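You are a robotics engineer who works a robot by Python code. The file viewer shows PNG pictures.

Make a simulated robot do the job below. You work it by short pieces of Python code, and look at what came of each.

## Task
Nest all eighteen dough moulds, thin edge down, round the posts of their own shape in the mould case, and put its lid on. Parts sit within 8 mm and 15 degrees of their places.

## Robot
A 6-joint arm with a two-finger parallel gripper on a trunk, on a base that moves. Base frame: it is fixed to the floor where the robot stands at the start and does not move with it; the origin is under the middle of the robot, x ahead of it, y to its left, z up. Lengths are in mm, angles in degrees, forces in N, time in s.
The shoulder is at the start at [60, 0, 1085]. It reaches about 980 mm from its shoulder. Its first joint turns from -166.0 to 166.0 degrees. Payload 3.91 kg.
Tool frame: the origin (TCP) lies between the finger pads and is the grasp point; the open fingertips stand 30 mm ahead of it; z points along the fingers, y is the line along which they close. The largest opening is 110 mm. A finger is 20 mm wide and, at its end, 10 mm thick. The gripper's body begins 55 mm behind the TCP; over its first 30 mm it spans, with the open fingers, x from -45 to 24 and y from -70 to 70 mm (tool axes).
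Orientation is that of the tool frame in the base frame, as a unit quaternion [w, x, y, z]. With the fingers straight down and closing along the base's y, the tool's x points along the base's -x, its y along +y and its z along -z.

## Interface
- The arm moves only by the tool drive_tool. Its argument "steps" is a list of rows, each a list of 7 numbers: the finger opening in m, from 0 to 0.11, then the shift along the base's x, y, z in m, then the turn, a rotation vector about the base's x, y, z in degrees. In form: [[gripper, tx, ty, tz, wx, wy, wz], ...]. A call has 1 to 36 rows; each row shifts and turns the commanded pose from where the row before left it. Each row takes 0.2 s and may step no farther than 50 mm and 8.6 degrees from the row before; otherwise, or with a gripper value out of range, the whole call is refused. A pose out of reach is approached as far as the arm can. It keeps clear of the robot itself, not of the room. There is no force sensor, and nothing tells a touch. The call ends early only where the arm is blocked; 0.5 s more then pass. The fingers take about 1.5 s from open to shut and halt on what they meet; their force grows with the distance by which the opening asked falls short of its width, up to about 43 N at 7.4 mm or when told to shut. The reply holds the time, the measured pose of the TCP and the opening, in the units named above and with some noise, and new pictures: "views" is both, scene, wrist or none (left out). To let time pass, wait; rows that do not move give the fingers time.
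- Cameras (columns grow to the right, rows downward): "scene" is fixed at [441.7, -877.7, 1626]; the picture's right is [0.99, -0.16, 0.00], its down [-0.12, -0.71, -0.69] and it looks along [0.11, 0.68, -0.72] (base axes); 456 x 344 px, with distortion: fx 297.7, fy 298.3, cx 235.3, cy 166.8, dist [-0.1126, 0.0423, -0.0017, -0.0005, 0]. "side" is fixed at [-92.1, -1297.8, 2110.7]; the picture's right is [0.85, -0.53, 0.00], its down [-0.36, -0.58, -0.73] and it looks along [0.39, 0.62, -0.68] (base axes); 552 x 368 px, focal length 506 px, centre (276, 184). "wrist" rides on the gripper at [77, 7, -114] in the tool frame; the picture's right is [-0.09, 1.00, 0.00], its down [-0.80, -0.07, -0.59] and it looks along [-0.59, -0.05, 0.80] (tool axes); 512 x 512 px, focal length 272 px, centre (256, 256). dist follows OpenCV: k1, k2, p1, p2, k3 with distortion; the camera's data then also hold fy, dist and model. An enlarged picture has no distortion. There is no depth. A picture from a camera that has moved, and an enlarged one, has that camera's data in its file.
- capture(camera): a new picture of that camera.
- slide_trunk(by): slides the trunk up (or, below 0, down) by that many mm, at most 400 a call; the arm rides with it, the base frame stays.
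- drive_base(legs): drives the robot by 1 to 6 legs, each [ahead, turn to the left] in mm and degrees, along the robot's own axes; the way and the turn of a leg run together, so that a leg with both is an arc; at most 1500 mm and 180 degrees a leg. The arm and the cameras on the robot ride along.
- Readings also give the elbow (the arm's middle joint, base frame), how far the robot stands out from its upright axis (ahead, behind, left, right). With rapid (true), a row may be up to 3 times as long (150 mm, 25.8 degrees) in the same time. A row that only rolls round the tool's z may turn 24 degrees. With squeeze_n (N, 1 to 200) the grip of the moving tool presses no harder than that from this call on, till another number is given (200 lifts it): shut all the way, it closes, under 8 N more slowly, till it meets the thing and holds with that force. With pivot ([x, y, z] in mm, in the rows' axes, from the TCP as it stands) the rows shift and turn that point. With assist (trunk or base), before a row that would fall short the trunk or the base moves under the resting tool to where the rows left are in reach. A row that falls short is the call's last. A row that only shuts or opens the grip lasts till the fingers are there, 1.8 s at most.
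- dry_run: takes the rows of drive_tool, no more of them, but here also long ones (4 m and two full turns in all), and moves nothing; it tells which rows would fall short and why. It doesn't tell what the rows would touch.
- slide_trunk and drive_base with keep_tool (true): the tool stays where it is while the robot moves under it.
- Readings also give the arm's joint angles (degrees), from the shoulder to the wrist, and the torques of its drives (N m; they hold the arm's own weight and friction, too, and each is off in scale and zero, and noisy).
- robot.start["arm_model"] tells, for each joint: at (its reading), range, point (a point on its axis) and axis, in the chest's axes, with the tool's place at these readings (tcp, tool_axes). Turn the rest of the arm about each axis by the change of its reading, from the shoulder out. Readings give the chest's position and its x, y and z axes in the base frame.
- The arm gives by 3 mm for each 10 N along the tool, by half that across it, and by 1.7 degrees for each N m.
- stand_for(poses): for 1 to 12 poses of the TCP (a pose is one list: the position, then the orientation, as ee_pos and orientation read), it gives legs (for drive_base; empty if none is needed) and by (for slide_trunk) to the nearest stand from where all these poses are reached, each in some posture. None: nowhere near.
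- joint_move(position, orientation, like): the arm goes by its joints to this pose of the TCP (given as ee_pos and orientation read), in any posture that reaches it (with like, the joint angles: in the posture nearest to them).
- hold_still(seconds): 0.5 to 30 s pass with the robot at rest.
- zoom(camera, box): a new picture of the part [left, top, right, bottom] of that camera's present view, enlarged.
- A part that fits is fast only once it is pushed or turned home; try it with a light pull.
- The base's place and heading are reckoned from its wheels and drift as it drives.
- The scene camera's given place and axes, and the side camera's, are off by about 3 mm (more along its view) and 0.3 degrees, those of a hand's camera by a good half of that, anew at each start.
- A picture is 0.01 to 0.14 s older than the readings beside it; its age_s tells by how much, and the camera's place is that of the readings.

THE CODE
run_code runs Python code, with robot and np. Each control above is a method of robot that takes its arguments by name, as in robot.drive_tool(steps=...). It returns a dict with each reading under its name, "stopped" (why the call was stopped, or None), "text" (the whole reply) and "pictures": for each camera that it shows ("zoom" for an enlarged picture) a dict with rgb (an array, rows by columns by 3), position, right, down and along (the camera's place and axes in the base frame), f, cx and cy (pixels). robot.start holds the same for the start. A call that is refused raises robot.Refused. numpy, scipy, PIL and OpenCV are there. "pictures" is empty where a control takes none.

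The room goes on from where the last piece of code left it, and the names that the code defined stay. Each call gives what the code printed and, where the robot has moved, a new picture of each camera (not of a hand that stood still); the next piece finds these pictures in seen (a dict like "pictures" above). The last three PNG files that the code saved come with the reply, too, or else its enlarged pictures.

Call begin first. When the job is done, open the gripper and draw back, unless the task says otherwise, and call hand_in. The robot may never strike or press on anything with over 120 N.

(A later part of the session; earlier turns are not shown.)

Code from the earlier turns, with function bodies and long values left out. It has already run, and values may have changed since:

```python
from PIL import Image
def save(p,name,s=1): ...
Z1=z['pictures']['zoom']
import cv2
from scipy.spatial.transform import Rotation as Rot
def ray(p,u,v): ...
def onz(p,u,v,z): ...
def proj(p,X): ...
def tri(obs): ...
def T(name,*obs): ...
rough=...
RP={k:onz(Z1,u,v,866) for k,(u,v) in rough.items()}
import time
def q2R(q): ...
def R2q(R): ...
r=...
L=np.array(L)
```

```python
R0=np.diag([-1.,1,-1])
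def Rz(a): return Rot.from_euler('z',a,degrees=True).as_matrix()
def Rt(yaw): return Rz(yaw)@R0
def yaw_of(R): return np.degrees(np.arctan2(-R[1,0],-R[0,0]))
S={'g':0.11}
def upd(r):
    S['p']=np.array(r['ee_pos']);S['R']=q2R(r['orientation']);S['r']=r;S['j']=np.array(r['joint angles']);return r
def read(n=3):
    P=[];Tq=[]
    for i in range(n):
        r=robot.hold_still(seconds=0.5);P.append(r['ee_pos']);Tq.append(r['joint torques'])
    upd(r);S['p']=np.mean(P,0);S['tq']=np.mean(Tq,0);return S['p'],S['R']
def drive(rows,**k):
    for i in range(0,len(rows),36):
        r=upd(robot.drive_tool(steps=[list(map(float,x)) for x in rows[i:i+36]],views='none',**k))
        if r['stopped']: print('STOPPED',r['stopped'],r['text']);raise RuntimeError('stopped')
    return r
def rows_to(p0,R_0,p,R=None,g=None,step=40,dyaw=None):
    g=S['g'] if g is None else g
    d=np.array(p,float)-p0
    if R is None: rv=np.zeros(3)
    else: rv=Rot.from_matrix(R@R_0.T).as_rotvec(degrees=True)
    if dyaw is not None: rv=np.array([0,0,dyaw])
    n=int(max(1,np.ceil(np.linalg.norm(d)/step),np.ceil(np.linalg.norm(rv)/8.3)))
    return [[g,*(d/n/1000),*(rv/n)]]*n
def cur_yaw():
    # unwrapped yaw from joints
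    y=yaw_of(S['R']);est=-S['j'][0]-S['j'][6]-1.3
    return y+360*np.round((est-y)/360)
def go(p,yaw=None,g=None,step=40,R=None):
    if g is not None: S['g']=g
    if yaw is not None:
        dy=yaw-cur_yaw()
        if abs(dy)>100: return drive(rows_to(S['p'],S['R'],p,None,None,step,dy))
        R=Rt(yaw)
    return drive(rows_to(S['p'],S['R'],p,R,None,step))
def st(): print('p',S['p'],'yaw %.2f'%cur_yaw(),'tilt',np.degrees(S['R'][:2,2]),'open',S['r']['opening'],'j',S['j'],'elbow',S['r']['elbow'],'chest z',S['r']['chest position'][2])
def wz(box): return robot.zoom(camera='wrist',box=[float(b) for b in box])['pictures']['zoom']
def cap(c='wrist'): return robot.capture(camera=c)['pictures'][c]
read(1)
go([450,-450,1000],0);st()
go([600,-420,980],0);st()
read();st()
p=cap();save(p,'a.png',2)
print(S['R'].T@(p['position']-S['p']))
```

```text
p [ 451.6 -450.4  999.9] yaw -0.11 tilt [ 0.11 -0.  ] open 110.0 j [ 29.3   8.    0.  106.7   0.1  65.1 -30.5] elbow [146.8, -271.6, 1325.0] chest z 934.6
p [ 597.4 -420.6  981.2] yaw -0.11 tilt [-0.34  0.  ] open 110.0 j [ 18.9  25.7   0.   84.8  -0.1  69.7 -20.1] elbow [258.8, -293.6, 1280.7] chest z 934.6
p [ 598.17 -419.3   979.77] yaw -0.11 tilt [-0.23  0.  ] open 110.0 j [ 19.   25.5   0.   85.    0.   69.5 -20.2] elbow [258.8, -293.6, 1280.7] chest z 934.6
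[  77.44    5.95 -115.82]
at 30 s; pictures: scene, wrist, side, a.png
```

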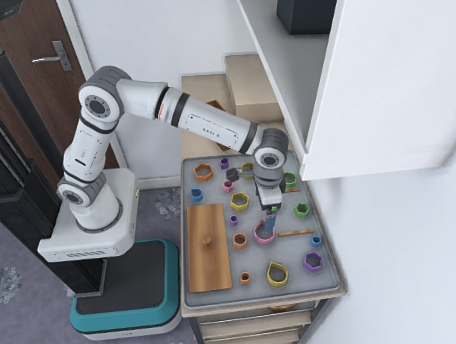

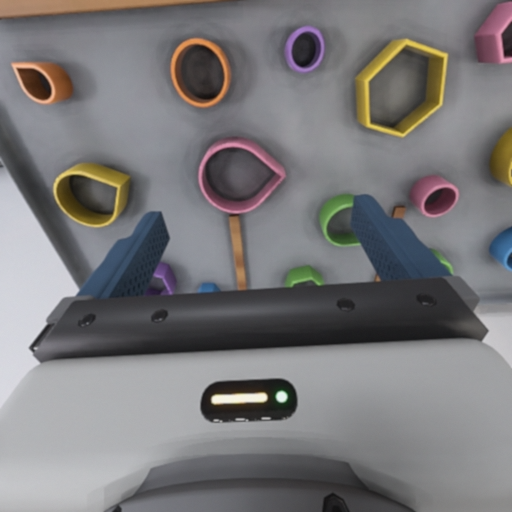

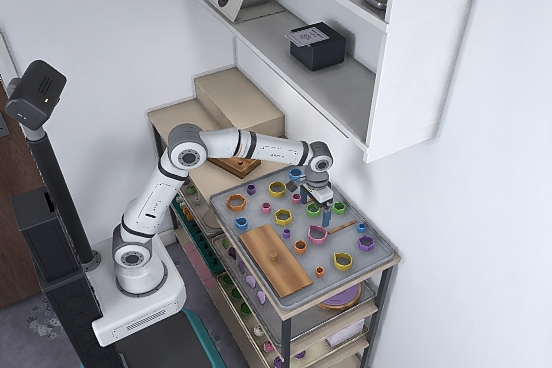

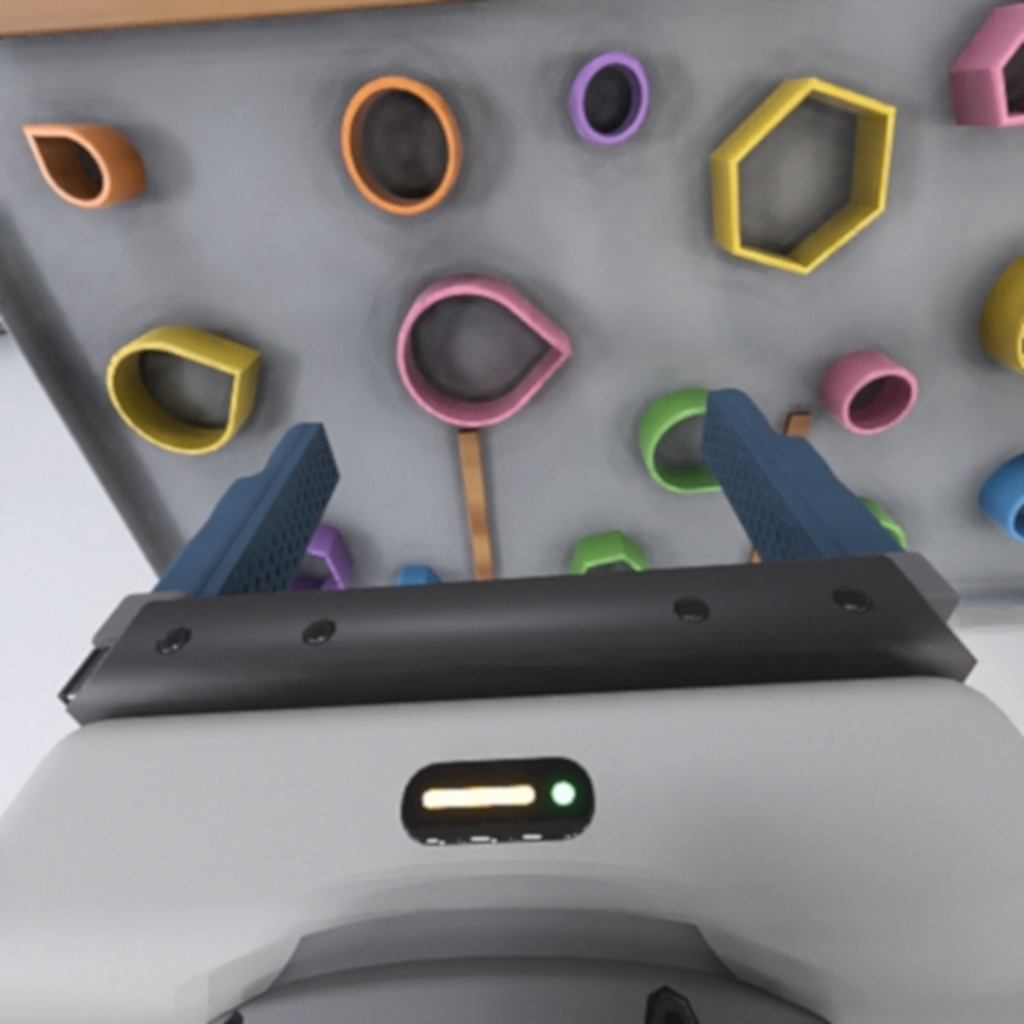

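```python
a=wz([160,25,246,111]);save(a,'a.png',2);print({k:v for k,v in a.items() if k!='rgb'},a['rgb'].shape)
b=wz([345,25,460,140]);save(b,'b.png',2)
c=wz([190,125,295,230]);save(c,'c.png',2)
```

```text
{'position': array([ 521.2, -413.2, 1095.9]), 'right': array([0.09, 1.  , 0.  ]), 'down': array([ 0.8 , -0.07,  0.59]), 'along': array([ 0.59, -0.05, -0.8 ]), 'f': 1618.6, 'cx': 571.5, 'cy': 1375.3, 'age_s': 0.025} (512, 512, 3)
at 30 s; pictures: a.png, b.png, c.png
```

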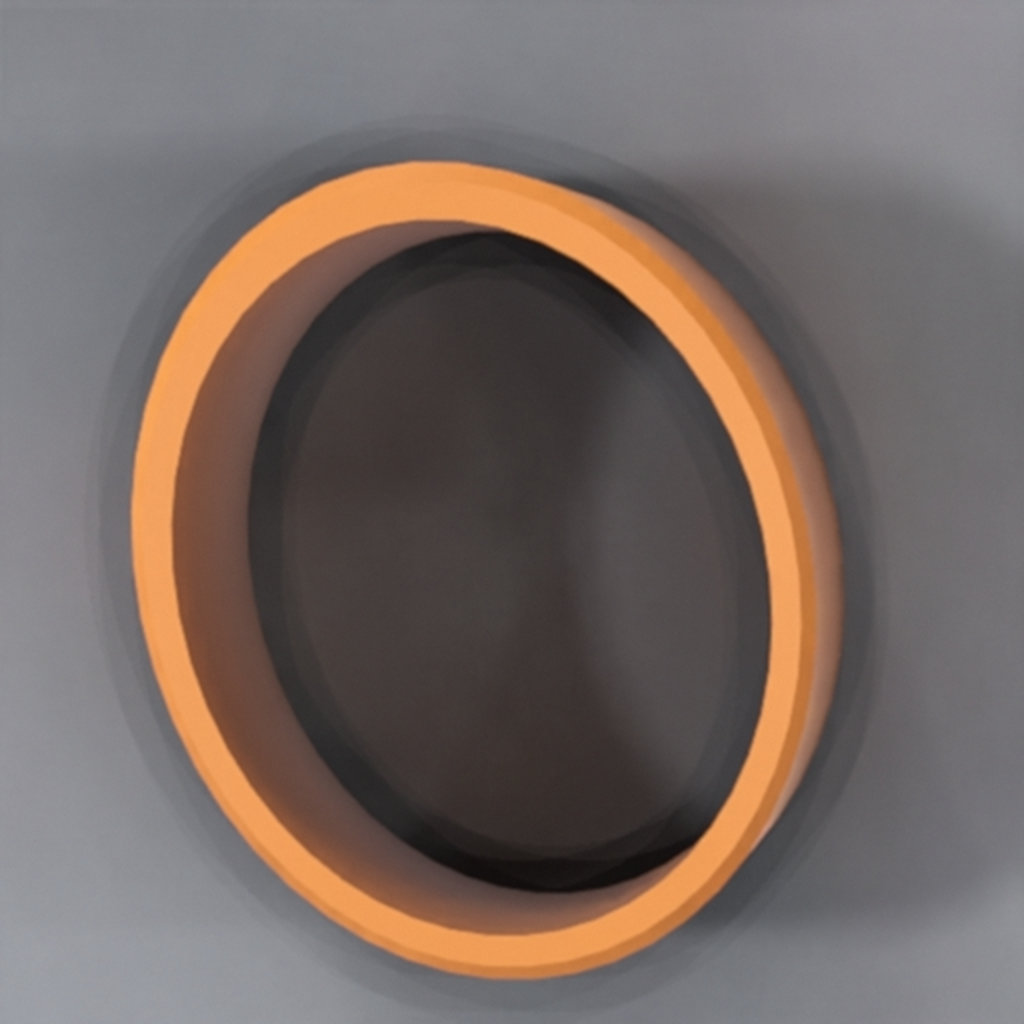

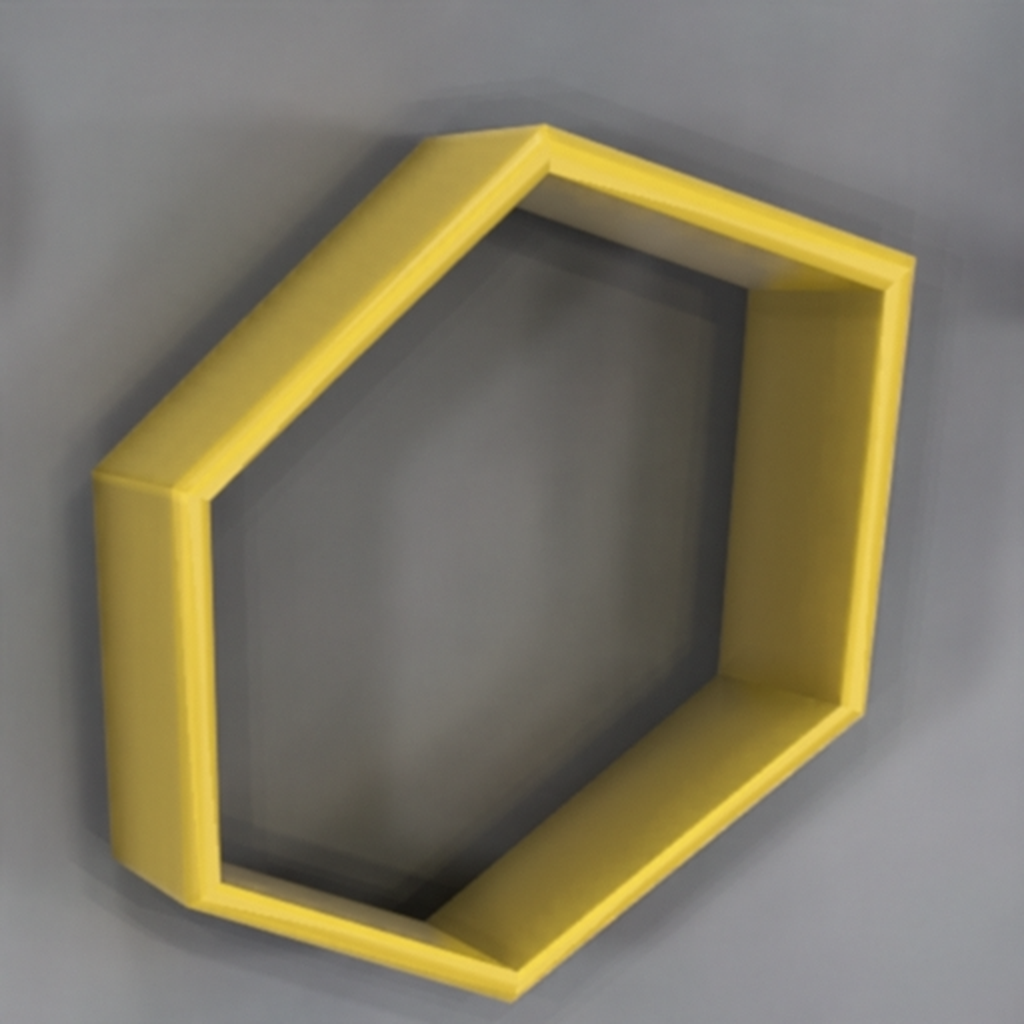

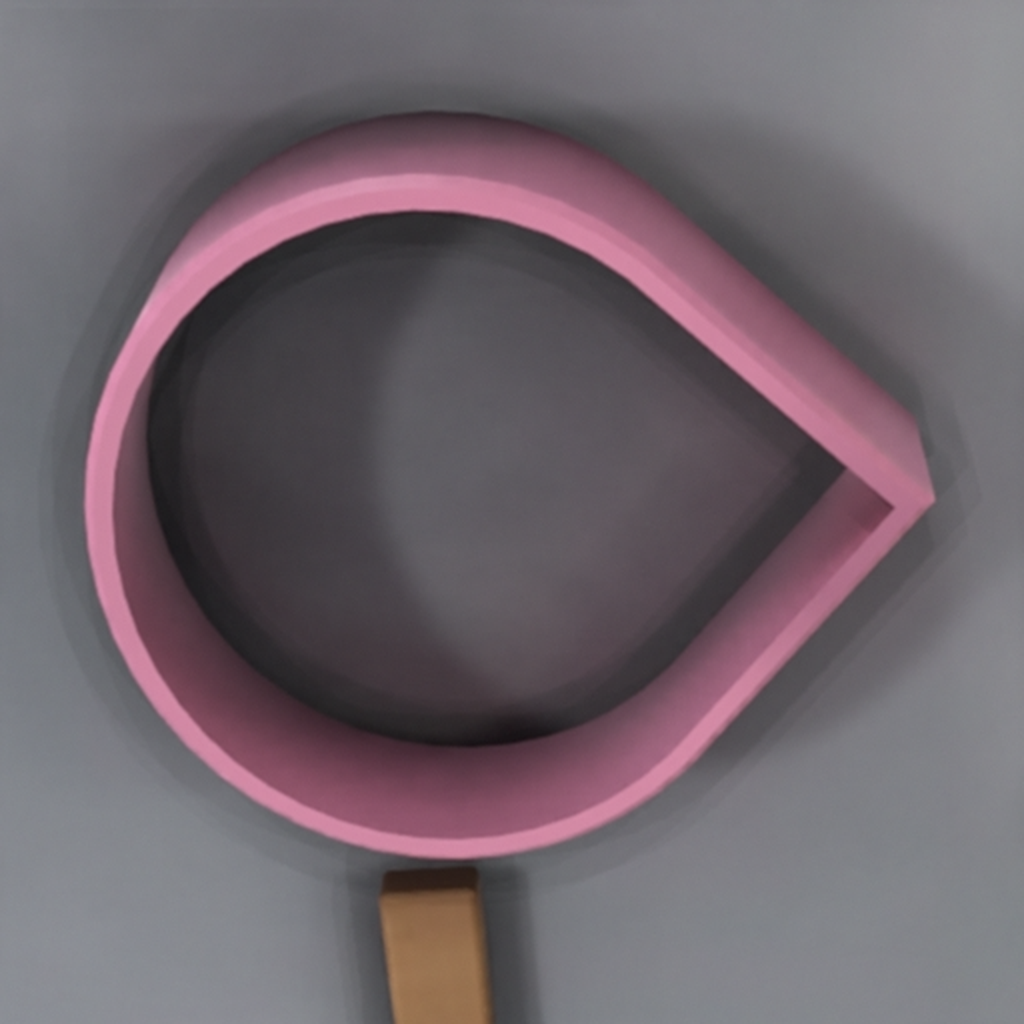

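```python
from scipy.optimize import least_squares
from scipy.ndimage import map_coordinates, gaussian_filter
G={'tip':1.5}
def base_outline(kind,n=96,tip=None):
    # unit-apothem outline points and outward normals; drop tip / hex vertex along +x
    if kind=='R':
        t=(np.arange(n)+.5)/n*2*np.pi;P=np.c_[np.cos(t),np.sin(t)];return P,P.copy()
    if kind=='H':
        m=n//6;s=np.linspace(-.85,.85,m)*np.tan(np.pi/6);P=[];N=[]
        for k in range(6):
            a=np.pi/6+k*np.pi/3;nn=np.array([np.cos(a),np.sin(a)]);tt=np.array([-nn[1],nn[0]])
            P.append(nn+s[:,None]*tt);N.append(np.tile(nn,(m,1)))
        return np.vstack(P),np.vstack(N)
    tip=tip or G['tip'];b=np.arccos(1/tip);m=n//6
    t=np.linspace(b,2*np.pi-b,n-2*m);C=np.c_[np.cos(t),np.sin(t)]
    s=np.linspace(0.1,0.95,m)[:,None];T0=np.array([tip,0])
    P=np.vstack([T0+(C[0]-T0)*s,C,T0+(C[-1]-T0)*s[::-1]]);N=np.vstack([np.tile(C[0],(m,1)),C,np.tile(C[-1],(m,1))])
    return P,N
def poly(kind,tip=None):
    if kind=='H': t=np.arange(6)*np.pi/3;return np.c_[np.cos(t),np.sin(t)]/np.cos(np.pi/6)
    if kind=='R': return base_outline('R',64)[0]
    tip=tip or G['tip'];b=np.arccos(1/tip);t=np.linspace(b,2*np.pi-b,48)
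    return np.vstack([[tip,0],np.c_[np.cos(t),np.sin(t)]])
def place(P,a,x,y,z,th,Rm=None):
    c,s=np.cos(np.radians(th)),np.sin(np.radians(th))
    Q=np.c_[a*(c*P[:,0]-s*P[:,1]),a*(s*P[:,0]+c*P[:,1]),np.zeros(len(P))]
    return Q+np.array([x,y,z])
def topview(p,cx,cy,z,half=50,res=0.1,ang=0):
    n=int(2*half/res);g=(np.arange(n)-n/2+.5)*res
    U,V=np.meshgrid(g,-g);c,s=np.cos(np.radians(ang)),np.sin(np.radians(ang))
    X=np.stack([cx+c*U-s*V,cy+s*U+c*V,np.full_like(U,z)],-1);uv=proj(p,X)-0.5
    return cv2.remap(p['rgb'],uv[...,0].astype('f4'),uv[...,1].astype('f4'),cv2.INTER_CUBIC)
ims=[]
for p in (a,b,c):
    X=onz(p,250,270,866);print(X);ims.append(topview(p,X[0],X[1],866,50,0.15))
Image.fromarray(np.hstack(ims)).save('a.png')
WA,WB,WC=a,b,c
```

```text
[ 526.06 -451.48  866.  ]
[ 548.04 -310.83  866.  ]
[ 607.27 -433.9   866.  ]
at 30 s; pictures: a.png
```

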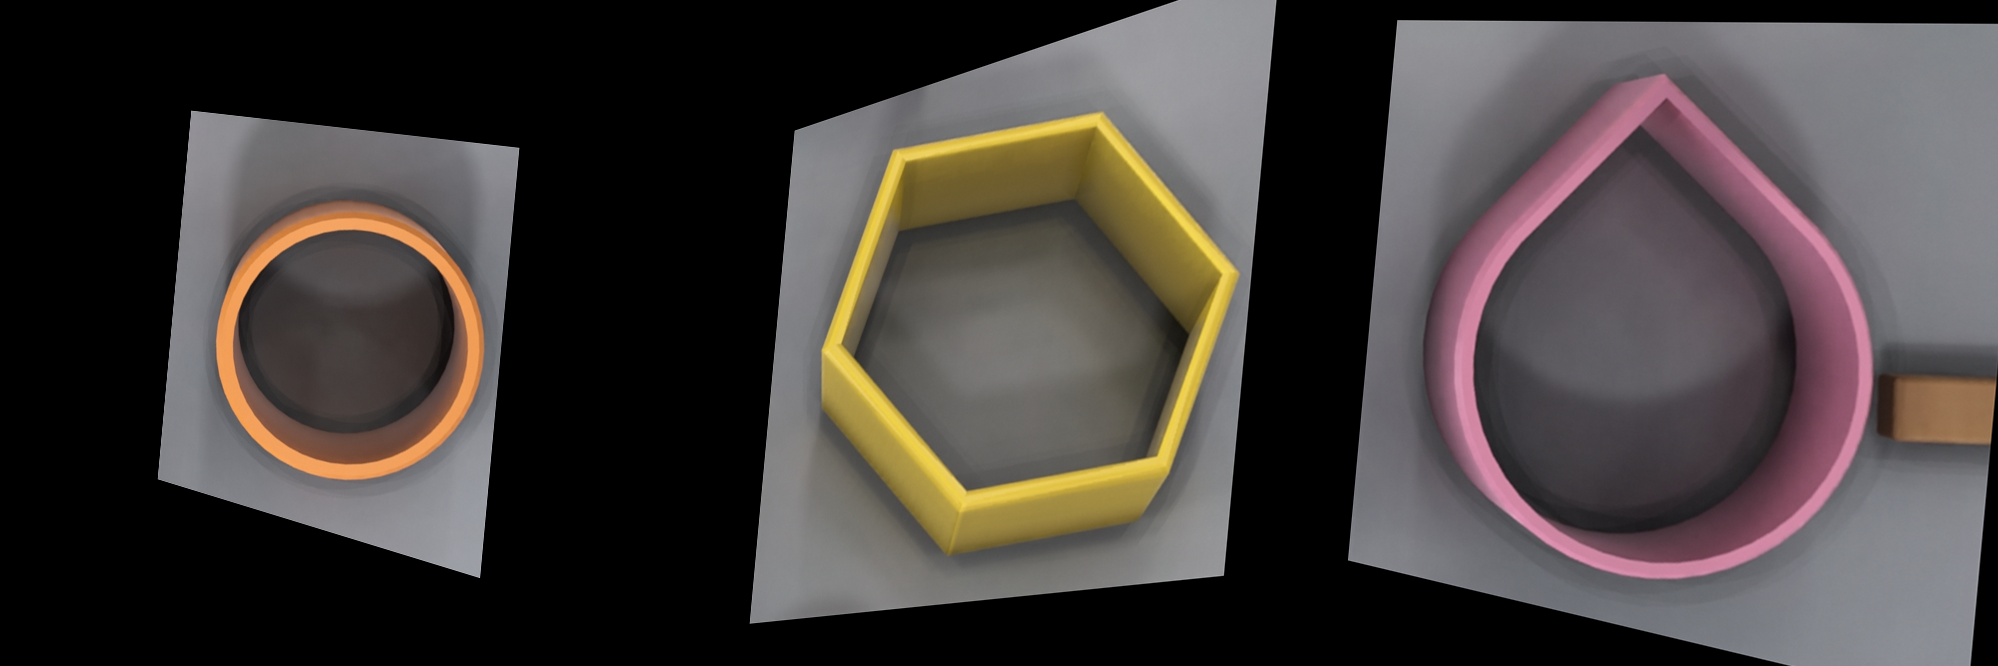

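```python
G.update(tip=np.sqrt(2),w=2.5,c=0.6,h=24.,bi=2.0,bo=0.0)
AP={i:20.1+(i-3)*3.75 for i in range(1,7)}
def contours(m):
    # name:(apothem,z)
    g={**G,**m};a=g['a'];z=g['z']
    return {'ti':(a-g['w'],z),'to':(a,z-g['c']),'bo':(a-g['bo'],z-g['h']),'bi':(a-g['bi'],z-g['h'])}
def mpts(m,name,P):
    a,z=contours(m)[name];Q=place(P,a,0,0,z-m['z'],m['th'])
    if m.get('rx',0) or m.get('ry',0): Q=Q@Rot.from_rotvec([m.get('rx',0),m.get('ry',0),0],degrees=True).as_matrix().T
    return Q+np.array([m['x'],m['y'],m['z']])
def inpoly(uv,pl):
    pl=pl.astype('f4').reshape(-1,1,2)
    return np.array([cv2.pointPolygonTest(pl,(float(u),float(v)),True) for u,v in uv])
def prep(p,sig=1.0):
    if '_g' not in p: p['_g']=gaussian_filter(p['rgb'].astype('f4'),(sig,sig,0))
    return p['_g']
def search(p,uv,nv,rad,pen=0.5):
    im=prep(p);s=np.arange(-rad-1,rad+1.01,0.5)
    Q=uv[:,None,:]+s[None,:,None]*nv[:,None,:]-0.5
    V=np.stack([map_coordinates(im[...,k],[Q[...,1],Q[...,0]],order=1,mode='nearest') for k in range(3)],-1)
    D=np.linalg.norm(V[:,2:]-V[:,:-2],axis=-1);s=s[1:-1]
    pk=np.zeros_like(D,bool);pk[:,1:-1]=(D[:,1:-1]>=D[:,:-2])&(D[:,1:-1]>=D[:,2:])
    k=np.argmax(D*pk*(1-pen*(s/(rad+1))**2),1).clip(1,len(s)-2);i=np.arange(len(uv))
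    y0,y1,y2=D[i,k-1],D[i,k],D[i,k+1];off=(0.5*(y0-y2)/np.minimum(y0-2*y1+y2,-1e-6)).clip(-1,1)*0.5
    H,W=im.shape[:2];ok=(uv[:,0]>3)&(uv[:,0]<W-3)&(uv[:,1]>3)&(uv[:,1]<H-3)&(y1>2.5)&pk[i,k]
    return uv+(s[k]+off)[:,None]*nv,ok,y1
def edges(m,p,radmm,names=('ti','to','bo','bi'),occ=None,n=96):
    P,N=base_outline(m['k'],n);PL=poly(m['k']);out=[]
    pl={nm:proj(p,mpts(m,nm,PL)) for nm in ('ti','to')}
    sc=p['f']/((np.array([m['x'],m['y'],m['z']])-p['position'])@p['along'])
    Tn=np.c_[-N[:,1],N[:,0]]
    for nm in names:
        X=mpts(m,nm,P);uv=proj(p,X);t=proj(p,mpts(m,nm,P+1e-3*Tn))-uv;t/=np.linalg.norm(t,axis=1)[:,None];nv=np.c_[t[:,1],-t[:,0]]
        n3=mpts(m,nm,P+1e-3*N)-X;n3/=np.linalg.norm(n3,axis=1)[:,None]
        v=p['position']-X;face=(n3*v).sum(1)/np.abs(v[:,2])
        if nm=='ti': vis=np.ones(len(P),bool)
        if nm=='to': vis=(face<0.0)
        if nm=='bo': vis=(face>0.08)&(inpoly(uv,pl['to'])<-1.0*sc)
        if nm=='bi': vis=(inpoly(uv,pl['ti'])>1.0*sc)
        if occ is not None: vis&=~occ(X,uv,nm)
        if vis.sum()==0: continue
        q,ok,stg=search(p,uv[vis],nv[vis],max(2,radmm*sc))
        out.append((nm,P[vis][ok],q[ok],nv[vis][ok],sc))
    return out
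def resid(m,p,E): return np.concatenate([((proj(p,mpts(m,nm,P))-q)*nv).sum(1)/sc for nm,P,q,nv,sc in E])
def fit(m,ps,free=('x','y','th'),rads=(2,1.2,0.8,0.5),names=('ti','to','bo','bi'),occ=None):
    m=dict(m);free=[f for f in free if not(f=='th' and m['k']=='R')]
    for rad in rads:
        Es=[edges(m,p,rad,names,occ) for p in ps]
        def f(x):
            mm={**m,**dict(zip(free,x))};return np.concatenate([resid(mm,p,E) for p,E in zip(ps,Es)])
        r=least_squares(f,[m.get(k,G.get(k,0.)) for k in free],loss='cauchy',f_scale=max(0.08,rad/5))
        m.update(zip(free,map(float,r.x)))
    m['mad']=float(np.median(np.abs(r.fun)));m['inl']=float(np.mean(np.abs(r.fun)<0.2));m['n']=len(r.fun);return m
def overlay(p,ms,s=2,names=('ti','to','bo')):
    im=cv2.resize(p['rgb'],None,fx=s,fy=s,interpolation=cv2.INTER_CUBIC)
    for m in ms:
        for nm in names:
            for u,v in proj(p,mpts(m,nm,base_outline(m['k'],60)[0]))*s-0.5: cv2.circle(im,(int(round(u)),int(round(v))),1,(255,0,0) if nm[0]=='t' else (0,255,255),-1)
    return im
def fm(m): return ' '.join(f'{k}={v:.2f}' if isinstance(v,float) else f'{k}={v}' for k,v in m.items())
COL={'H6':'o','D2':'v','R6':'y','R4':'b','R5':'g','H2':'p','R2':'p','D3':'b','H5':'y','D4':'g','H3':'g','R1':'v','R3':'o','D6':'p','H1':'b','H4':'v','D1':'o','D5':'y'}
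HUE={'o':25,'y':52,'g':110,'b':208,'v':272,'p':330}
def cmask(p,c):
    h=cv2.cvtColor(p['rgb'],cv2.COLOR_RGB2HSV_FULL).astype(float);d=np.abs((h[...,0]*360/256-HUE[c]+180)%360-180)
    return (d<{'o':12,'y':13,'g':30,'b':20,'v':22,'p':22}[c])&(h[...,1]>70)&(h[...,2]>45)
def silh(m,p,ds=4):
    H,W=p['rgb'].shape[:2];PL=poly(m['k']);f=lambda uv:np.round((uv/ds-0.5)*16).astype('i4')
    A=np.zeros((H//ds,W//ds),'u1');B=A.copy();C=A.copy()
    cv2.fillConvexPoly(A,cv2.convexHull(f(np.vstack([proj(p,mpts(m,'to',PL)),proj(p,mpts(m,'bo',PL))]))),1,8,4)
    cv2.fillConvexPoly(B,f(proj(p,mpts(m,'ti',PL))),1,8,4);cv2.fillConvexPoly(C,f(proj(p,mpts(m,'bi',PL))),1,8,4)
    return (A>0)&~((B>0)&(C>0))
def coarse(m,p,col,ths=None,span=6):
    ds=2;M=cmask(p,col);H,W=M.shape;M=cv2.resize(M.astype('f4'),(W//ds,H//ds),interpolation=cv2.INTER_AREA)*2-1
    sc=p['f']/((np.array([m['x'],m['y'],m['z']])-p['position'])@p['along']);pad=int(span*sc/ds)+1
    Mp=cv2.copyMakeBorder(M,pad,pad,pad,pad,cv2.BORDER_CONSTANT,value=0)
    if ths is None: ths={'R':[0],'H':np.arange(0,60,3),'D':np.arange(0,360,4)}[m['k']]
    best=None
    for th in ths:
        mm={**m,'th':float(th)};A=silh(mm,p,ds).astype('f4');C=cv2.matchTemplate(Mp,A,cv2.TM_CCORR)
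        _,v,_,l=cv2.minMaxLoc(C)
        if best is None or v>best[0]: best=(v,mm,(np.array(l)-pad)*ds)
    v,mm,d=best;zc=m['z']-12;X=onz(p,*(proj(p,[m['x'],m['y'],zc])+d),zc);mm['x'],mm['y']=float(X[0]),float(X[1]);return mm
def mk(n,**k): return {'k':n[0],'a':AP[int(n[1])],'x':float(RP[n][0]),'y':float(RP[n][1]),'z':866.,'th':0.,**k}
ims=[]
for n,p in (('R3',WA),('H5',WB),('D6',WC)):
    m=coarse(mk(n),p,COL[n],span=10);m=coarse(m,p,COL[n]);print(fm(m))
    m=fit(m,[p],free=('x','y','th','a','w','h','bi'));print(fm(m));ims.append(overlay(p,[m],1.3))
Image.fromarray(np.hstack(ims)).save('a.png')
```

```text
k=R a=20.10 x=528.68 y=-453.75 z=866.00 th=0.00
k=R a=20.12 x=528.67 y=-453.57 z=866.00 th=0.00 w=2.53 h=20.06 bi=2.49 mad=0.02 inl=1.00 n=215
k=H a=27.60 x=552.97 y=-306.97 z=866.00 th=12.00
k=H a=27.64 x=552.92 y=-307.27 z=866.00 th=10.31 w=2.48 h=23.03 bi=1.10 mad=0.03 inl=0.99 n=227
k=D a=31.35 x=608.02 y=-439.67 z=866.00 th=92.00
k=D a=31.34 x=607.42 y=-439.50 z=866.00 th=89.85 w=2.44 h=23.58 bi=1.23 mad=0.04 inl=0.87 n=236
at 30 s; pictures: a.png
```

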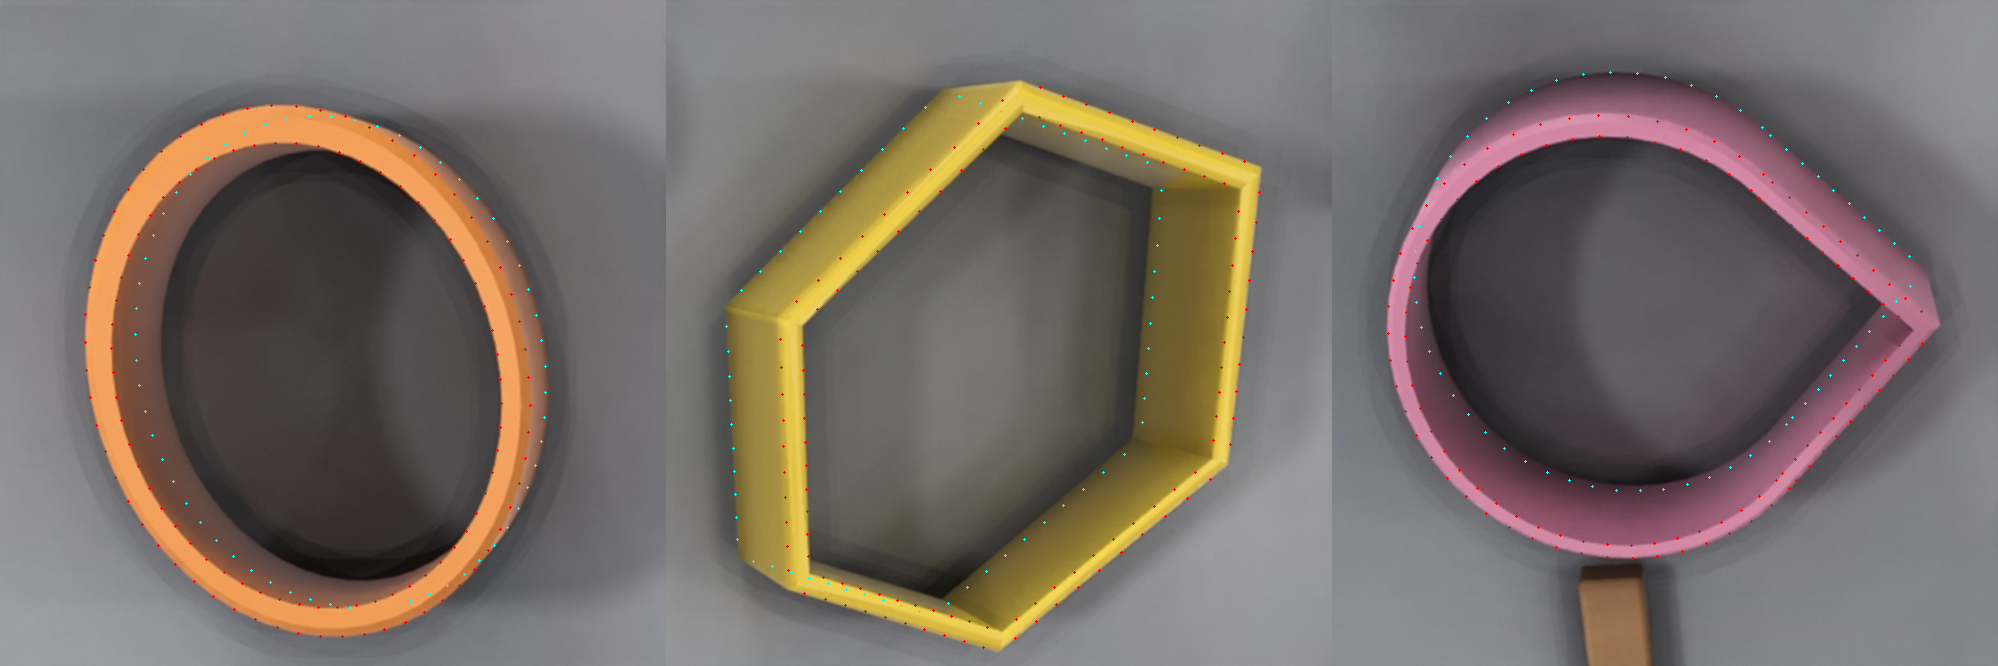

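```python
print(S['r']['stands out'])
def box_for(p0,X,mx=512,minsz=86,marg=1.15):
    uv=proj(p0,X);lo,hi=uv.min(0),uv.max(0);c=(lo+hi)/2;s=max(minsz,(hi-lo).max()*marg+10);s=min(s,mx)
    l=np.clip(c-s/2,0,mx-s);return [int(l[0]),int(l[1]),int(l[0])+int(s),int(l[1])+int(s)]
def mcloud(m): PL=poly(m['k']);return np.vstack([mpts(m,'to',PL),mpts(m,'bo',PL)])
def finger_polys(p,op=None):
    op=S['r']['opening'] if op is None else op;out=[]
    for sg in (-1,1):
        C=np.array([[x,sg*(op/2+y),z] for x in(-11.5,11.5) for y,z in((-0.8,31),(11.5,31),(-0.8,-55),(19,-55),(17,-5))])
        out.append(cv2.convexHull(proj(p,p['tp']+C@p['tR'].T).astype('f4'))[:,0])
    return out
def visible(p0,m):
    X=mcloud(m)
    if ((X-p0['position'])@p0['along']).min()<30: return False
    uv=proj(p0,X)
    if uv.min()<3 or uv[:,0].max()>509 or uv[:,1].max()>275: return False
    return all(inpoly(uv[::3],f).max()<0 for f in finger_polys(p0))
def tag(p): p['tp']=S['p'].copy();p['tR']=S['R'].copy();p['j']=S['j'].copy();p['op']=S['r']['opening'];return p
M={n:mk(n) for n in RP}
for n in M: M[n]['x']+=2;M[n]['y']-=3
FOUND=set();VIEWS=[]
def survey(names=None):
    read(4);p0=tag(cap());v={'p0':p0,'pics':{},'fits':{}}
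    for n in names or M:
        m=M[n]
        if not visible(p0,m): continue
        p=tag(wz(box_for(p0,mcloud(m),marg=1.25)))
        if n not in FOUND: m=coarse(m,p,COL[n],span=10);m=coarse(m,p,COL[n],ths=m['th']+np.arange(-4,4.1,1))
        else: m=coarse(m,p,COL[n],ths=[m['th']])
        m=fit(m,[p],names=('ti','to'));m=fit(m,[p],free=('x','y','z','th'),names=('ti','to'),rads=(.5,.4))
        v['pics'][n]=p;v['fits'][n]=m;print(n,fm(m))
        if m['inl']>0.8 and n not in FOUND: FOUND.add(n);M[n]=m
    VIEWS.append(v);print('cam in tool',S['R'].T@(p0['position']-S['p']));return v
t=time.time();survey();print(time.time()-t)
go([560,-220,980],0);survey()
go([620,-520,970],0);survey()
```

```text
[645.0, 260.0, 263.0, 263.0]
R2 k=R a=16.35 x=644.00 y=-254.96 z=865.31 th=-4.00 mad=0.03 inl=0.99 n=146
H5 k=H a=27.60 x=552.85 y=-307.50 z=866.49 th=10.36 mad=0.03 inl=1.00 n=160
R1 k=R a=12.60 x=521.58 y=-378.95 z=864.90 th=0.00 mad=0.02 inl=1.00 n=156
R3 k=R a=20.10 x=528.67 y=-453.62 z=865.91 th=-1.00 mad=0.02 inl=1.00 n=160
D6 k=D a=31.35 x=607.33 y=-439.51 z=866.24 th=89.85 mad=0.04 inl=0.99 n=153
D1 k=D a=12.60 x=523.71 y=-572.96 z=863.38 th=218.69 mad=0.03 inl=0.99 n=136
D5 k=D a=27.60 x=613.86 y=-577.80 z=865.65 th=106.59 mad=0.04 inl=1.00 n=142
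cam in tool [  77.43    5.95 -115.79]
12.360013723373413
D2 k=D a=16.35 x=528.98 y=-133.08 z=865.11 th=234.68 mad=0.01 inl=0.92 n=133
R6 k=R a=31.35 x=611.72 y=-185.43 z=866.16 th=-4.00 mad=0.04 inl=1.00 n=151
H2 k=H a=16.35 x=526.56 y=-245.66 z=865.11 th=29.04 mad=0.02 inl=1.00 n=160
R2 k=R a=16.35 x=645.71 y=-262.24 z=865.61 th=-4.00 mad=0.15 inl=0.63 n=76
H5 k=H a=27.60 x=554.64 y=-316.36 z=865.81 th=10.38 mad=0.03 inl=0.99 n=159
R1 k=R a=12.60 x=523.85 y=-389.91 z=863.43 th=0.00 mad=0.03 inl=0.92 n=145
D6 k=D a=31.35 x=609.28 y=-448.39 z=865.76 th=89.95 mad=0.02 inl=0.99 n=123
cam in tool [  77.45    8.07 -114.05]
D4 k=D a=23.85 x=661.05 y=-330.36 z=866.45 th=46.67 mad=0.05 inl=0.99 n=153
D6 k=D a=31.35 x=605.80 y=-434.33 z=866.80 th=90.02 mad=0.04 inl=1.00 n=158
D5 k=D a=27.60 x=612.44 y=-572.31 z=866.27 th=106.49 mad=0.04 inl=0.93 n=161
cam in tool [  76.93    6.45 -114.69]
at 40 s; pictures: scene, wrist, side, 089_zoom.png, 090_zoom.png, 091_zoom.png
```

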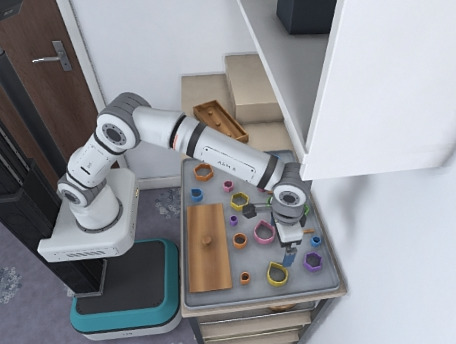

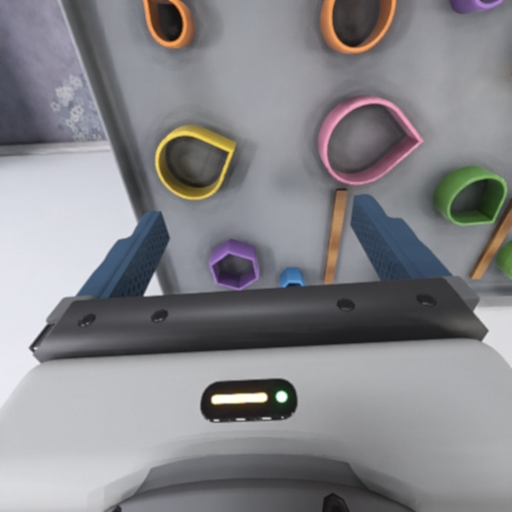

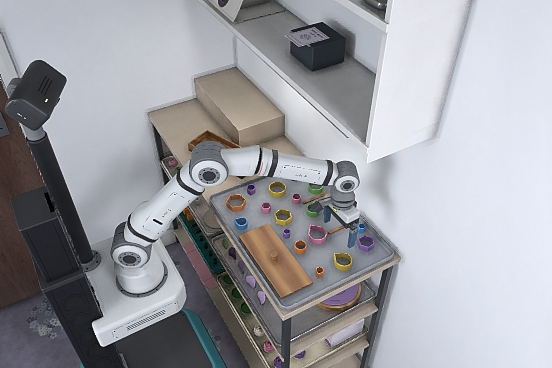

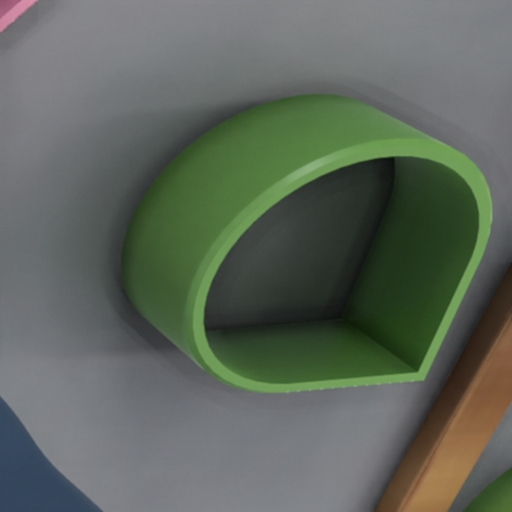

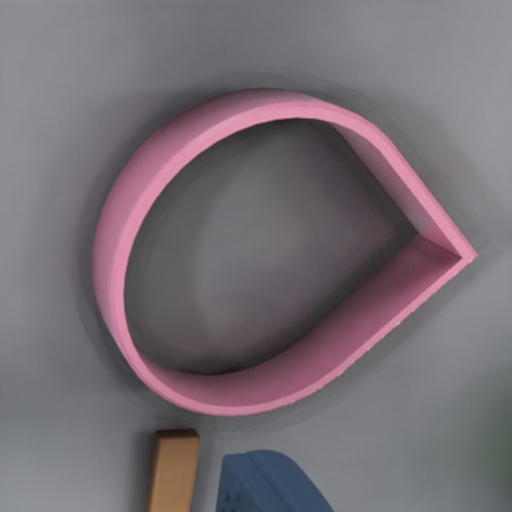

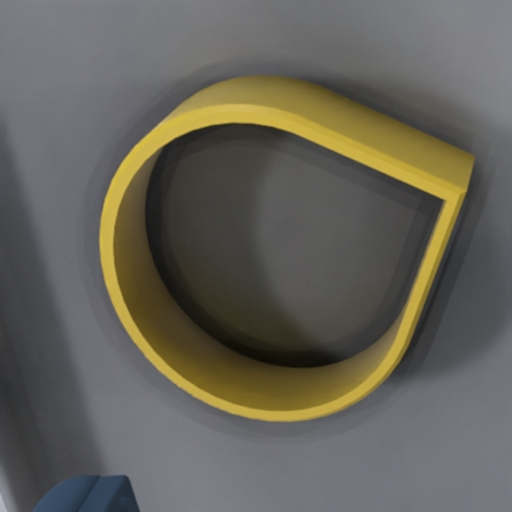

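```python
AP={i:30-(6-i)*3.6 for i in range(1,7)};G.update(w=2.4,c=0.6,h=23.,bi=1.5,bo=0.3)
ZT=876.
def rescale(m,p,n):
    o=p['position'];X=np.array([m['x'],m['y'],m['z']]);X=o+(X-o)*(ZT-o[2])/(X[2]-o[2]);return {**m,'x':float(X[0]),'y':float(X[1]),'z':ZT,'a':AP[int(n[1])]}
for v in VIEWS:
    for n,p in v['pics'].items():
        m=fit(rescale(v['fits'][n],p,n),[p],free=('x','y','z','th'),names=('ti','to'),rads=(1,.5,.4));v['fits'][n]=m;M[n]=m;print(n,fm(m))
    print()
for n in M:
    if n not in FOUND:
        X=onz(Z1,*rough[n],ZT);M[n].update(x=float(X[0])+3,y=float(X[1])+4,z=ZT,a=AP[int(n[1])])
    else: print(n,onz(Z1,*rough[n],ZT)[:2]-[M[n]['x'],M[n]['y']])
```

```text
R2 k=R a=15.60 x=638.25 y=-262.37 z=876.11 th=-4.00 mad=0.03 inl=1.00 n=146
H5 k=H a=26.40 x=551.47 y=-312.12 z=876.51 th=10.36 mad=0.03 inl=1.00 n=160
R1 k=R a=12.00 x=521.56 y=-380.64 z=876.23 th=0.00 mad=0.02 inl=1.00 n=156
R3 k=R a=19.20 x=528.33 y=-451.79 z=876.34 th=-1.00 mad=0.02 inl=1.00 n=160
D6 k=D a=30.00 x=603.60 y=-438.37 z=876.19 th=89.85 mad=0.04 inl=0.99 n=153
D1 k=D a=12.00 x=523.59 y=-565.10 z=874.81 th=218.63 mad=0.03 inl=1.00 n=136
D5 k=D a=26.40 x=609.80 y=-570.60 z=875.72 th=106.57 mad=0.04 inl=1.00 n=142

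D2 k=D a=15.60 x=526.84 y=-136.84 z=875.84 th=234.68 mad=0.02 inl=0.90 n=139
R6 k=R a=30.00 x=606.17 y=-186.65 z=876.03 th=-4.00 mad=0.04 inl=1.00 n=151
H2 k=H a=15.60 x=524.55 y=-244.15 z=875.81 th=29.05 mad=0.02 inl=1.00 n=160
R2 k=R a=15.60 x=638.06 y=-259.94 z=876.39 th=-4.00 mad=0.14 inl=0.65 n=75
H5 k=H a=26.40 x=551.52 y=-311.86 z=875.82 th=10.38 mad=0.03 inl=0.99 n=159
R1 k=R a=12.00 x=521.85 y=-381.22 z=874.81 th=0.00 mad=0.03 inl=0.95 n=146
D6 k=D a=30.00 x=603.81 y=-438.19 z=875.70 th=89.95 mad=0.02 inl=1.00 n=123

D4 k=D a=22.80 x=655.78 y=-338.43 z=876.14 th=46.69 mad=0.05 inl=0.99 n=153
D6 k=D a=30.00 x=603.05 y=-437.70 z=876.24 th=90.02 mad=0.03 inl=1.00 n=158
D5 k=D a=26.40 x=609.36 y=-569.67 z=875.86 th=106.50 mad=0.04 inl=0.93 n=161

D2 [-1.58 -5.94]
R6 [-0.9  -4.45]
H2 [-2.49 -5.12]
R2 [-2.25 -8.32]
H5 [-2.13 -3.44]
D4 [-0.57 -0.6 ]
R1 [-2.97 -2.01]
R3 [-2.24 -3.23]
D6 [-1.18 -1.66]
D1 [-2.86 -1.54]
D5 [-2.97 -3.15]
at 40 s; pictures: none, as the robot has not moved
```

```python
go([690,-500,970],0);survey();st()
go([690,-300,970],0);survey();st()
go([690,-200,970],0);survey();st()
go([480,-200,980],0);survey();st()
```

```text
H1 k=H a=12.00 x=745.88 y=-489.72 z=874.90 th=24.67 mad=0.03 inl=1.00 n=144
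H4 k=H a=22.80 x=716.92 y=-548.97 z=875.75 th=5.02 mad=0.03 inl=1.00 n=144
cam in tool [  75.85    6.73 -114.36]
p [ 689.03 -500.23  969.27] yaw -0.12 tilt [0.34 0.23] open 110.0 j [ 22.8  44.9   0.   53.7   0.3  81.2 -24. ] elbow [347.6, -348.2, 1191.9] chest z 934.6
R4 k=R a=22.80 x=704.70 y=-154.68 z=876.33 th=1.00 mad=0.04 inl=0.99 n=148
R2 k=R a=15.60 x=637.87 y=-261.68 z=876.13 th=-4.00 mad=0.02 inl=1.00 n=157
D4 k=D a=22.80 x=656.23 y=-338.29 z=875.91 th=46.59 mad=0.03 inl=1.00 n=150
H3 k=H a=19.20 x=737.60 y=-376.62 z=875.30 th=41.79 mad=0.04 inl=0.88 n=109
H1 k=H a=12.00 x=745.87 y=-491.09 z=873.92 th=24.70 mad=0.03 inl=1.00 n=144
cam in tool [  76.05    7.18 -115.61]
p [ 690.3  -300.6   969.73] yaw -0.11 tilt [-0.11  0.11] open 110.0 j [ 5.8 35.5  0.  70.2  0.1 74.4 -7.1] elbow [329.5, -256.3, 1239.5] chest z 934.6
R4 k=R a=22.80 x=704.23 y=-155.18 z=875.81 th=1.00 mad=0.04 inl=0.99 n=152
R5 k=R a=26.40 x=729.82 y=-248.21 z=875.61 th=4.00 mad=0.03 inl=0.94 n=149
R2 k=R a=15.60 x=637.60 y=-262.42 z=875.55 th=-4.00 mad=0.03 inl=1.00 n=150
D4 k=D a=22.80 x=656.12 y=-339.13 z=875.35 th=46.66 mad=0.04 inl=0.99 n=149
cam in tool [  76.62    7.1  -115.51]
p [ 691.   -200.88  969.4 ] yaw 0.34 tilt [-0.23 -0.12] open 110.0 j [-3.4 34.8  0.  71.4 -0.1 73.9  1.7] elbow [328.0, -213.2, 1241.0] chest z 934.6
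H6 k=H a=30.00 x=448.57 y=-167.91 z=876.72 th=39.26 mad=0.03 inl=1.00 n=160
H2 k=H a=15.60 x=524.97 y=-243.73 z=875.42 th=28.99 mad=0.04 inl=1.00 n=144
D3 k=D a=19.20 x=418.28 y=-264.13 z=876.13 th=128.95 mad=0.02 inl=1.00 n=145
R1 k=R a=12.00 x=522.65 y=-381.33 z=874.27 th=0.00 mad=0.04 inl=0.98 n=144
cam in tool [  76.62    7.41 -116.49]
p [ 479.   -199.1   980.62] yaw -0.11 tilt [-0.   -0.11] open 110.0 j [ -4.7   4.6   0.  114.   -0.1  61.2   3.6] elbow [137.5, -221.0, 1331.4] chest z 934.7
at 53 s; pictures: scene, wrist, side, 129_zoom.png, 130_zoom.png, 131_zoom.png
```

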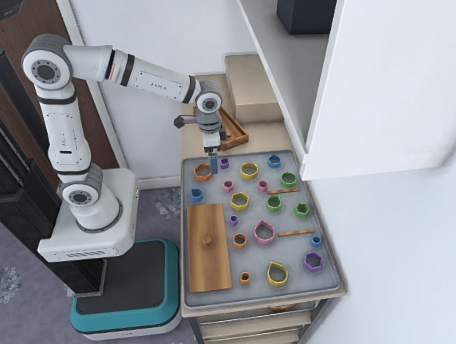

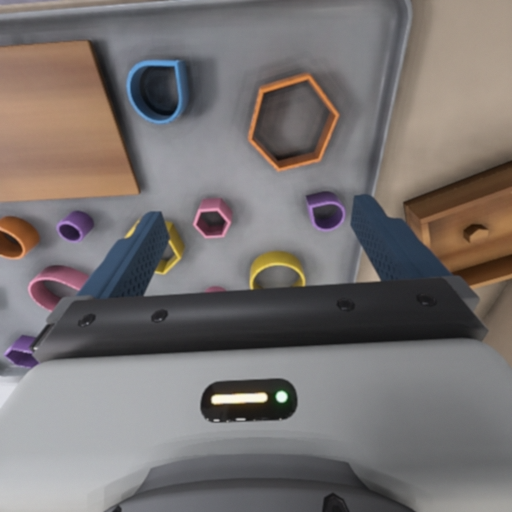

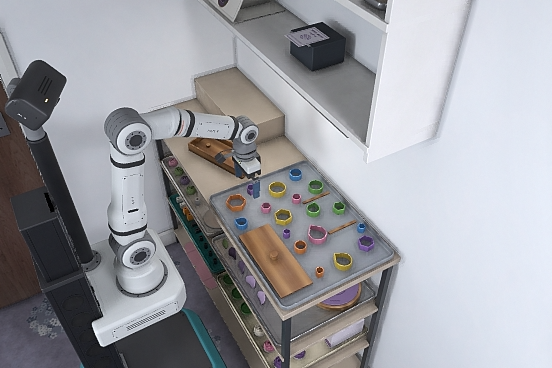

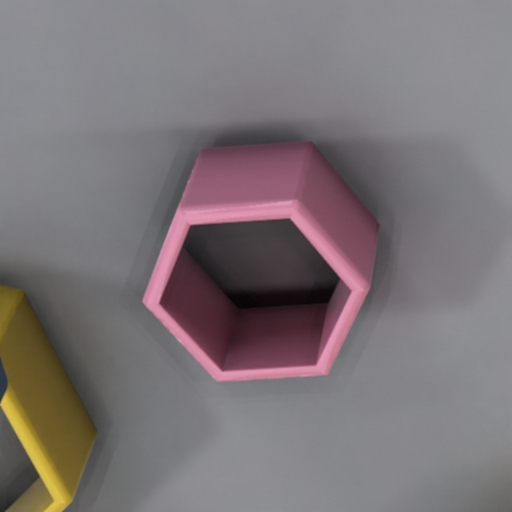

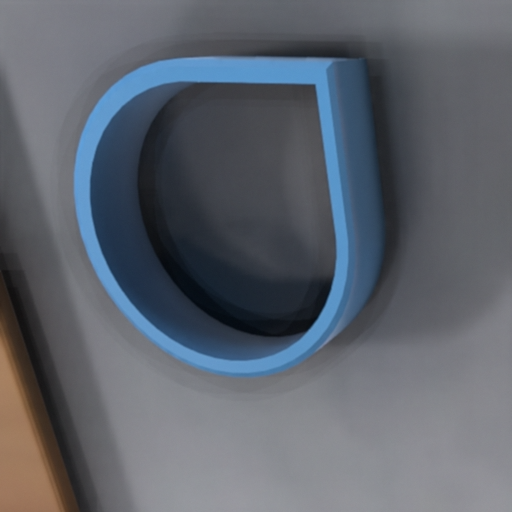

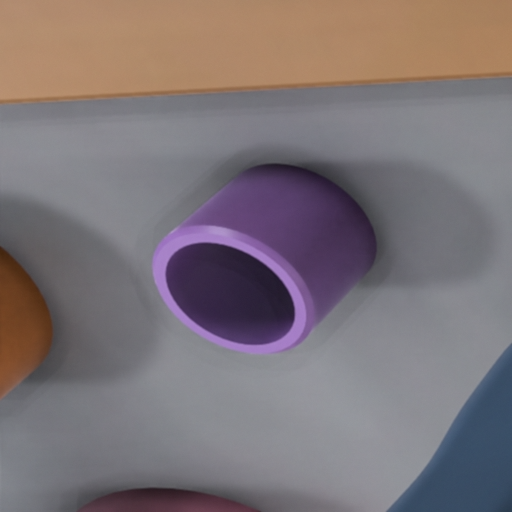

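```python
for p_,y_ in [([550,-300,980],60),([550,-300,960],130),([560,-330,980],-60),([560,-340,960],-130),([560,-340,1000],-90),([560,-330,940],0)]:
    go(p_,y_);survey();st()
```

```text
H2 k=H a=15.60 x=523.04 y=-242.95 z=874.25 th=29.10 mad=0.03 inl=0.98 n=160
R2 k=R a=15.60 x=636.97 y=-260.94 z=873.87 th=-4.00 mad=0.03 inl=1.00 n=147
D3 k=D a=19.20 x=416.68 y=-263.64 z=874.53 th=128.97 mad=0.04 inl=0.99 n=154
H5 k=H a=26.40 x=550.09 y=-310.86 z=874.63 th=10.45 mad=0.03 inl=1.00 n=160
H3 k=H a=19.20 x=736.44 y=-375.90 z=874.28 th=41.77 mad=0.03 inl=0.94 n=144
R1 k=R a=12.00 x=520.30 y=-379.55 z=874.74 th=0.00 mad=0.02 inl=1.00 n=162
cam in tool [  76.52    6.56 -113.4 ]
p [ 551.23 -299.6   981.3 ] yaw 60.00 tilt [0.04 0.16] open 110.0 j [  7.8  15.1   0.  100.5   0.2  64.5 -69.2] elbow [205.3, -243.7, 1312.8] chest z 934.7
H2 k=H a=15.60 x=522.31 y=-243.36 z=875.60 th=28.98 mad=0.02 inl=1.00 n=144
R2 k=R a=15.60 x=636.13 y=-262.04 z=876.28 th=-4.00 mad=0.03 inl=0.99 n=148
H5 k=H a=26.40 x=549.59 y=-311.61 z=876.39 th=10.38 mad=0.04 inl=1.00 n=160
R1 k=R a=12.00 x=519.55 y=-380.29 z=876.06 th=0.00 mad=0.02 inl=1.00 n=149
cam in tool [  77.02    5.06 -115.54]
p [ 550.3 -301.   959. ] yaw 129.69 tilt [-0.1   0.05] open 110.0 j [   7.8   16.2    0.   102.6    0.    61.2 -138.9] elbow [214.8, -245.4, 1310.0] chest z 934.7
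R2 k=R a=15.60 x=638.38 y=-263.55 z=875.70 th=-4.00 mad=0.02 inl=0.97 n=149
H5 k=H a=26.40 x=551.81 y=-313.03 z=875.66 th=10.39 mad=0.03 inl=1.00 n=159
R1 k=R a=12.00 x=521.95 y=-382.31 z=874.40 th=0.00 mad=0.02 inl=0.93 n=146
cam in tool [  77.5     8.33 -115.28]
p [ 559.7 -330.3  979. ] yaw -59.84 tilt [-0.11 -0.2 ] open 110.0 j [10.8 17.1  0.  97.9 -0.2 65.1 47.9] elbow [215.8, -259.4, 1309.6] chest z 934.7
H2 k=H a=15.60 x=523.57 y=-245.86 z=874.80 th=28.97 mad=0.05 inl=1.00 n=160
D3 k=D a=19.20 x=417.00 y=-266.25 z=874.48 th=128.79 mad=0.02 inl=1.00 n=153
H5 k=H a=26.40 x=550.58 y=-313.66 z=874.96 th=10.40 mad=0.04 inl=1.00 n=160
D4 k=D a=22.80 x=655.45 y=-340.89 z=874.99 th=46.58 mad=0.04 inl=0.97 n=151
R1 k=R a=12.00 x=520.13 y=-382.86 z=873.77 th=0.00 mad=0.03 inl=1.00 n=147
cam in tool [  78.62    6.74 -115.2 ]
p [ 560.  -340.4  959.8] yaw -130.10 tilt [0. 0.] open 110.0 j [ 12.   18.2   0.   99.3   0.   62.5 116.8] elbow [225.5, -260.4, 1301.3] chest z 934.7
R2 k=R a=15.60 x=637.47 y=-263.72 z=876.15 th=-4.00 mad=0.03 inl=1.00 n=151
D3 k=D a=19.20 x=417.43 y=-265.87 z=875.33 th=128.68 mad=0.04 inl=1.00 n=137
H5 k=H a=26.40 x=550.97 y=-313.16 z=876.05 th=10.37 mad=0.02 inl=1.00 n=160
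D4 k=D a=22.80 x=655.84 y=-340.36 z=876.04 th=46.52 mad=0.03 inl=0.87 n=146
H3 k=H a=19.20 x=737.12 y=-378.69 z=875.70 th=41.67 mad=0.04 inl=1.00 n=144
R1 k=R a=12.00 x=520.81 y=-382.59 z=874.26 th=0.00 mad=0.03 inl=0.99 n=147
D6 k=D a=30.00 x=603.19 y=-439.59 z=875.64 th=89.94 mad=0.03 inl=0.99 n=142
cam in tool [  77.92    7.04 -115.92]
p [ 559.4  -339.48  999.62] yaw -90.16 tilt [0.32 0.16] open 110.0 j [12.  16.2  0.  95.8  0.2 67.6 76.6] elbow [210.7, -258.4, 1308.6] chest z 934.7
H2 k=H a=15.60 x=525.13 y=-244.66 z=875.19 th=29.10 mad=0.03 inl=1.00 n=144
H5 k=H a=26.40 x=552.14 y=-312.45 z=875.37 th=10.47 mad=0.03 inl=1.00 n=160
R1 k=R a=12.00 x=522.47 y=-381.28 z=874.82 th=0.00 mad=0.03 inl=1.00 n=150
R3 k=R a=19.20 x=529.39 y=-452.53 z=874.77 th=-1.00 mad=0.04 inl=0.99 n=149
cam in tool [  76.22    6.54 -114.07]
p [ 561.2  -330.    941.98] yaw 0.46 tilt [0.11 0.12] open 110.0 j [ 10.9  19.1   0.  101.2   0.2  59.6 -12.7] elbow [230.4, -258.1, 1298.1] chest z 934.7
at 81 s; pictures: scene, wrist, side, 195_zoom.png, 196_zoom.png, 197_zoom.png
```

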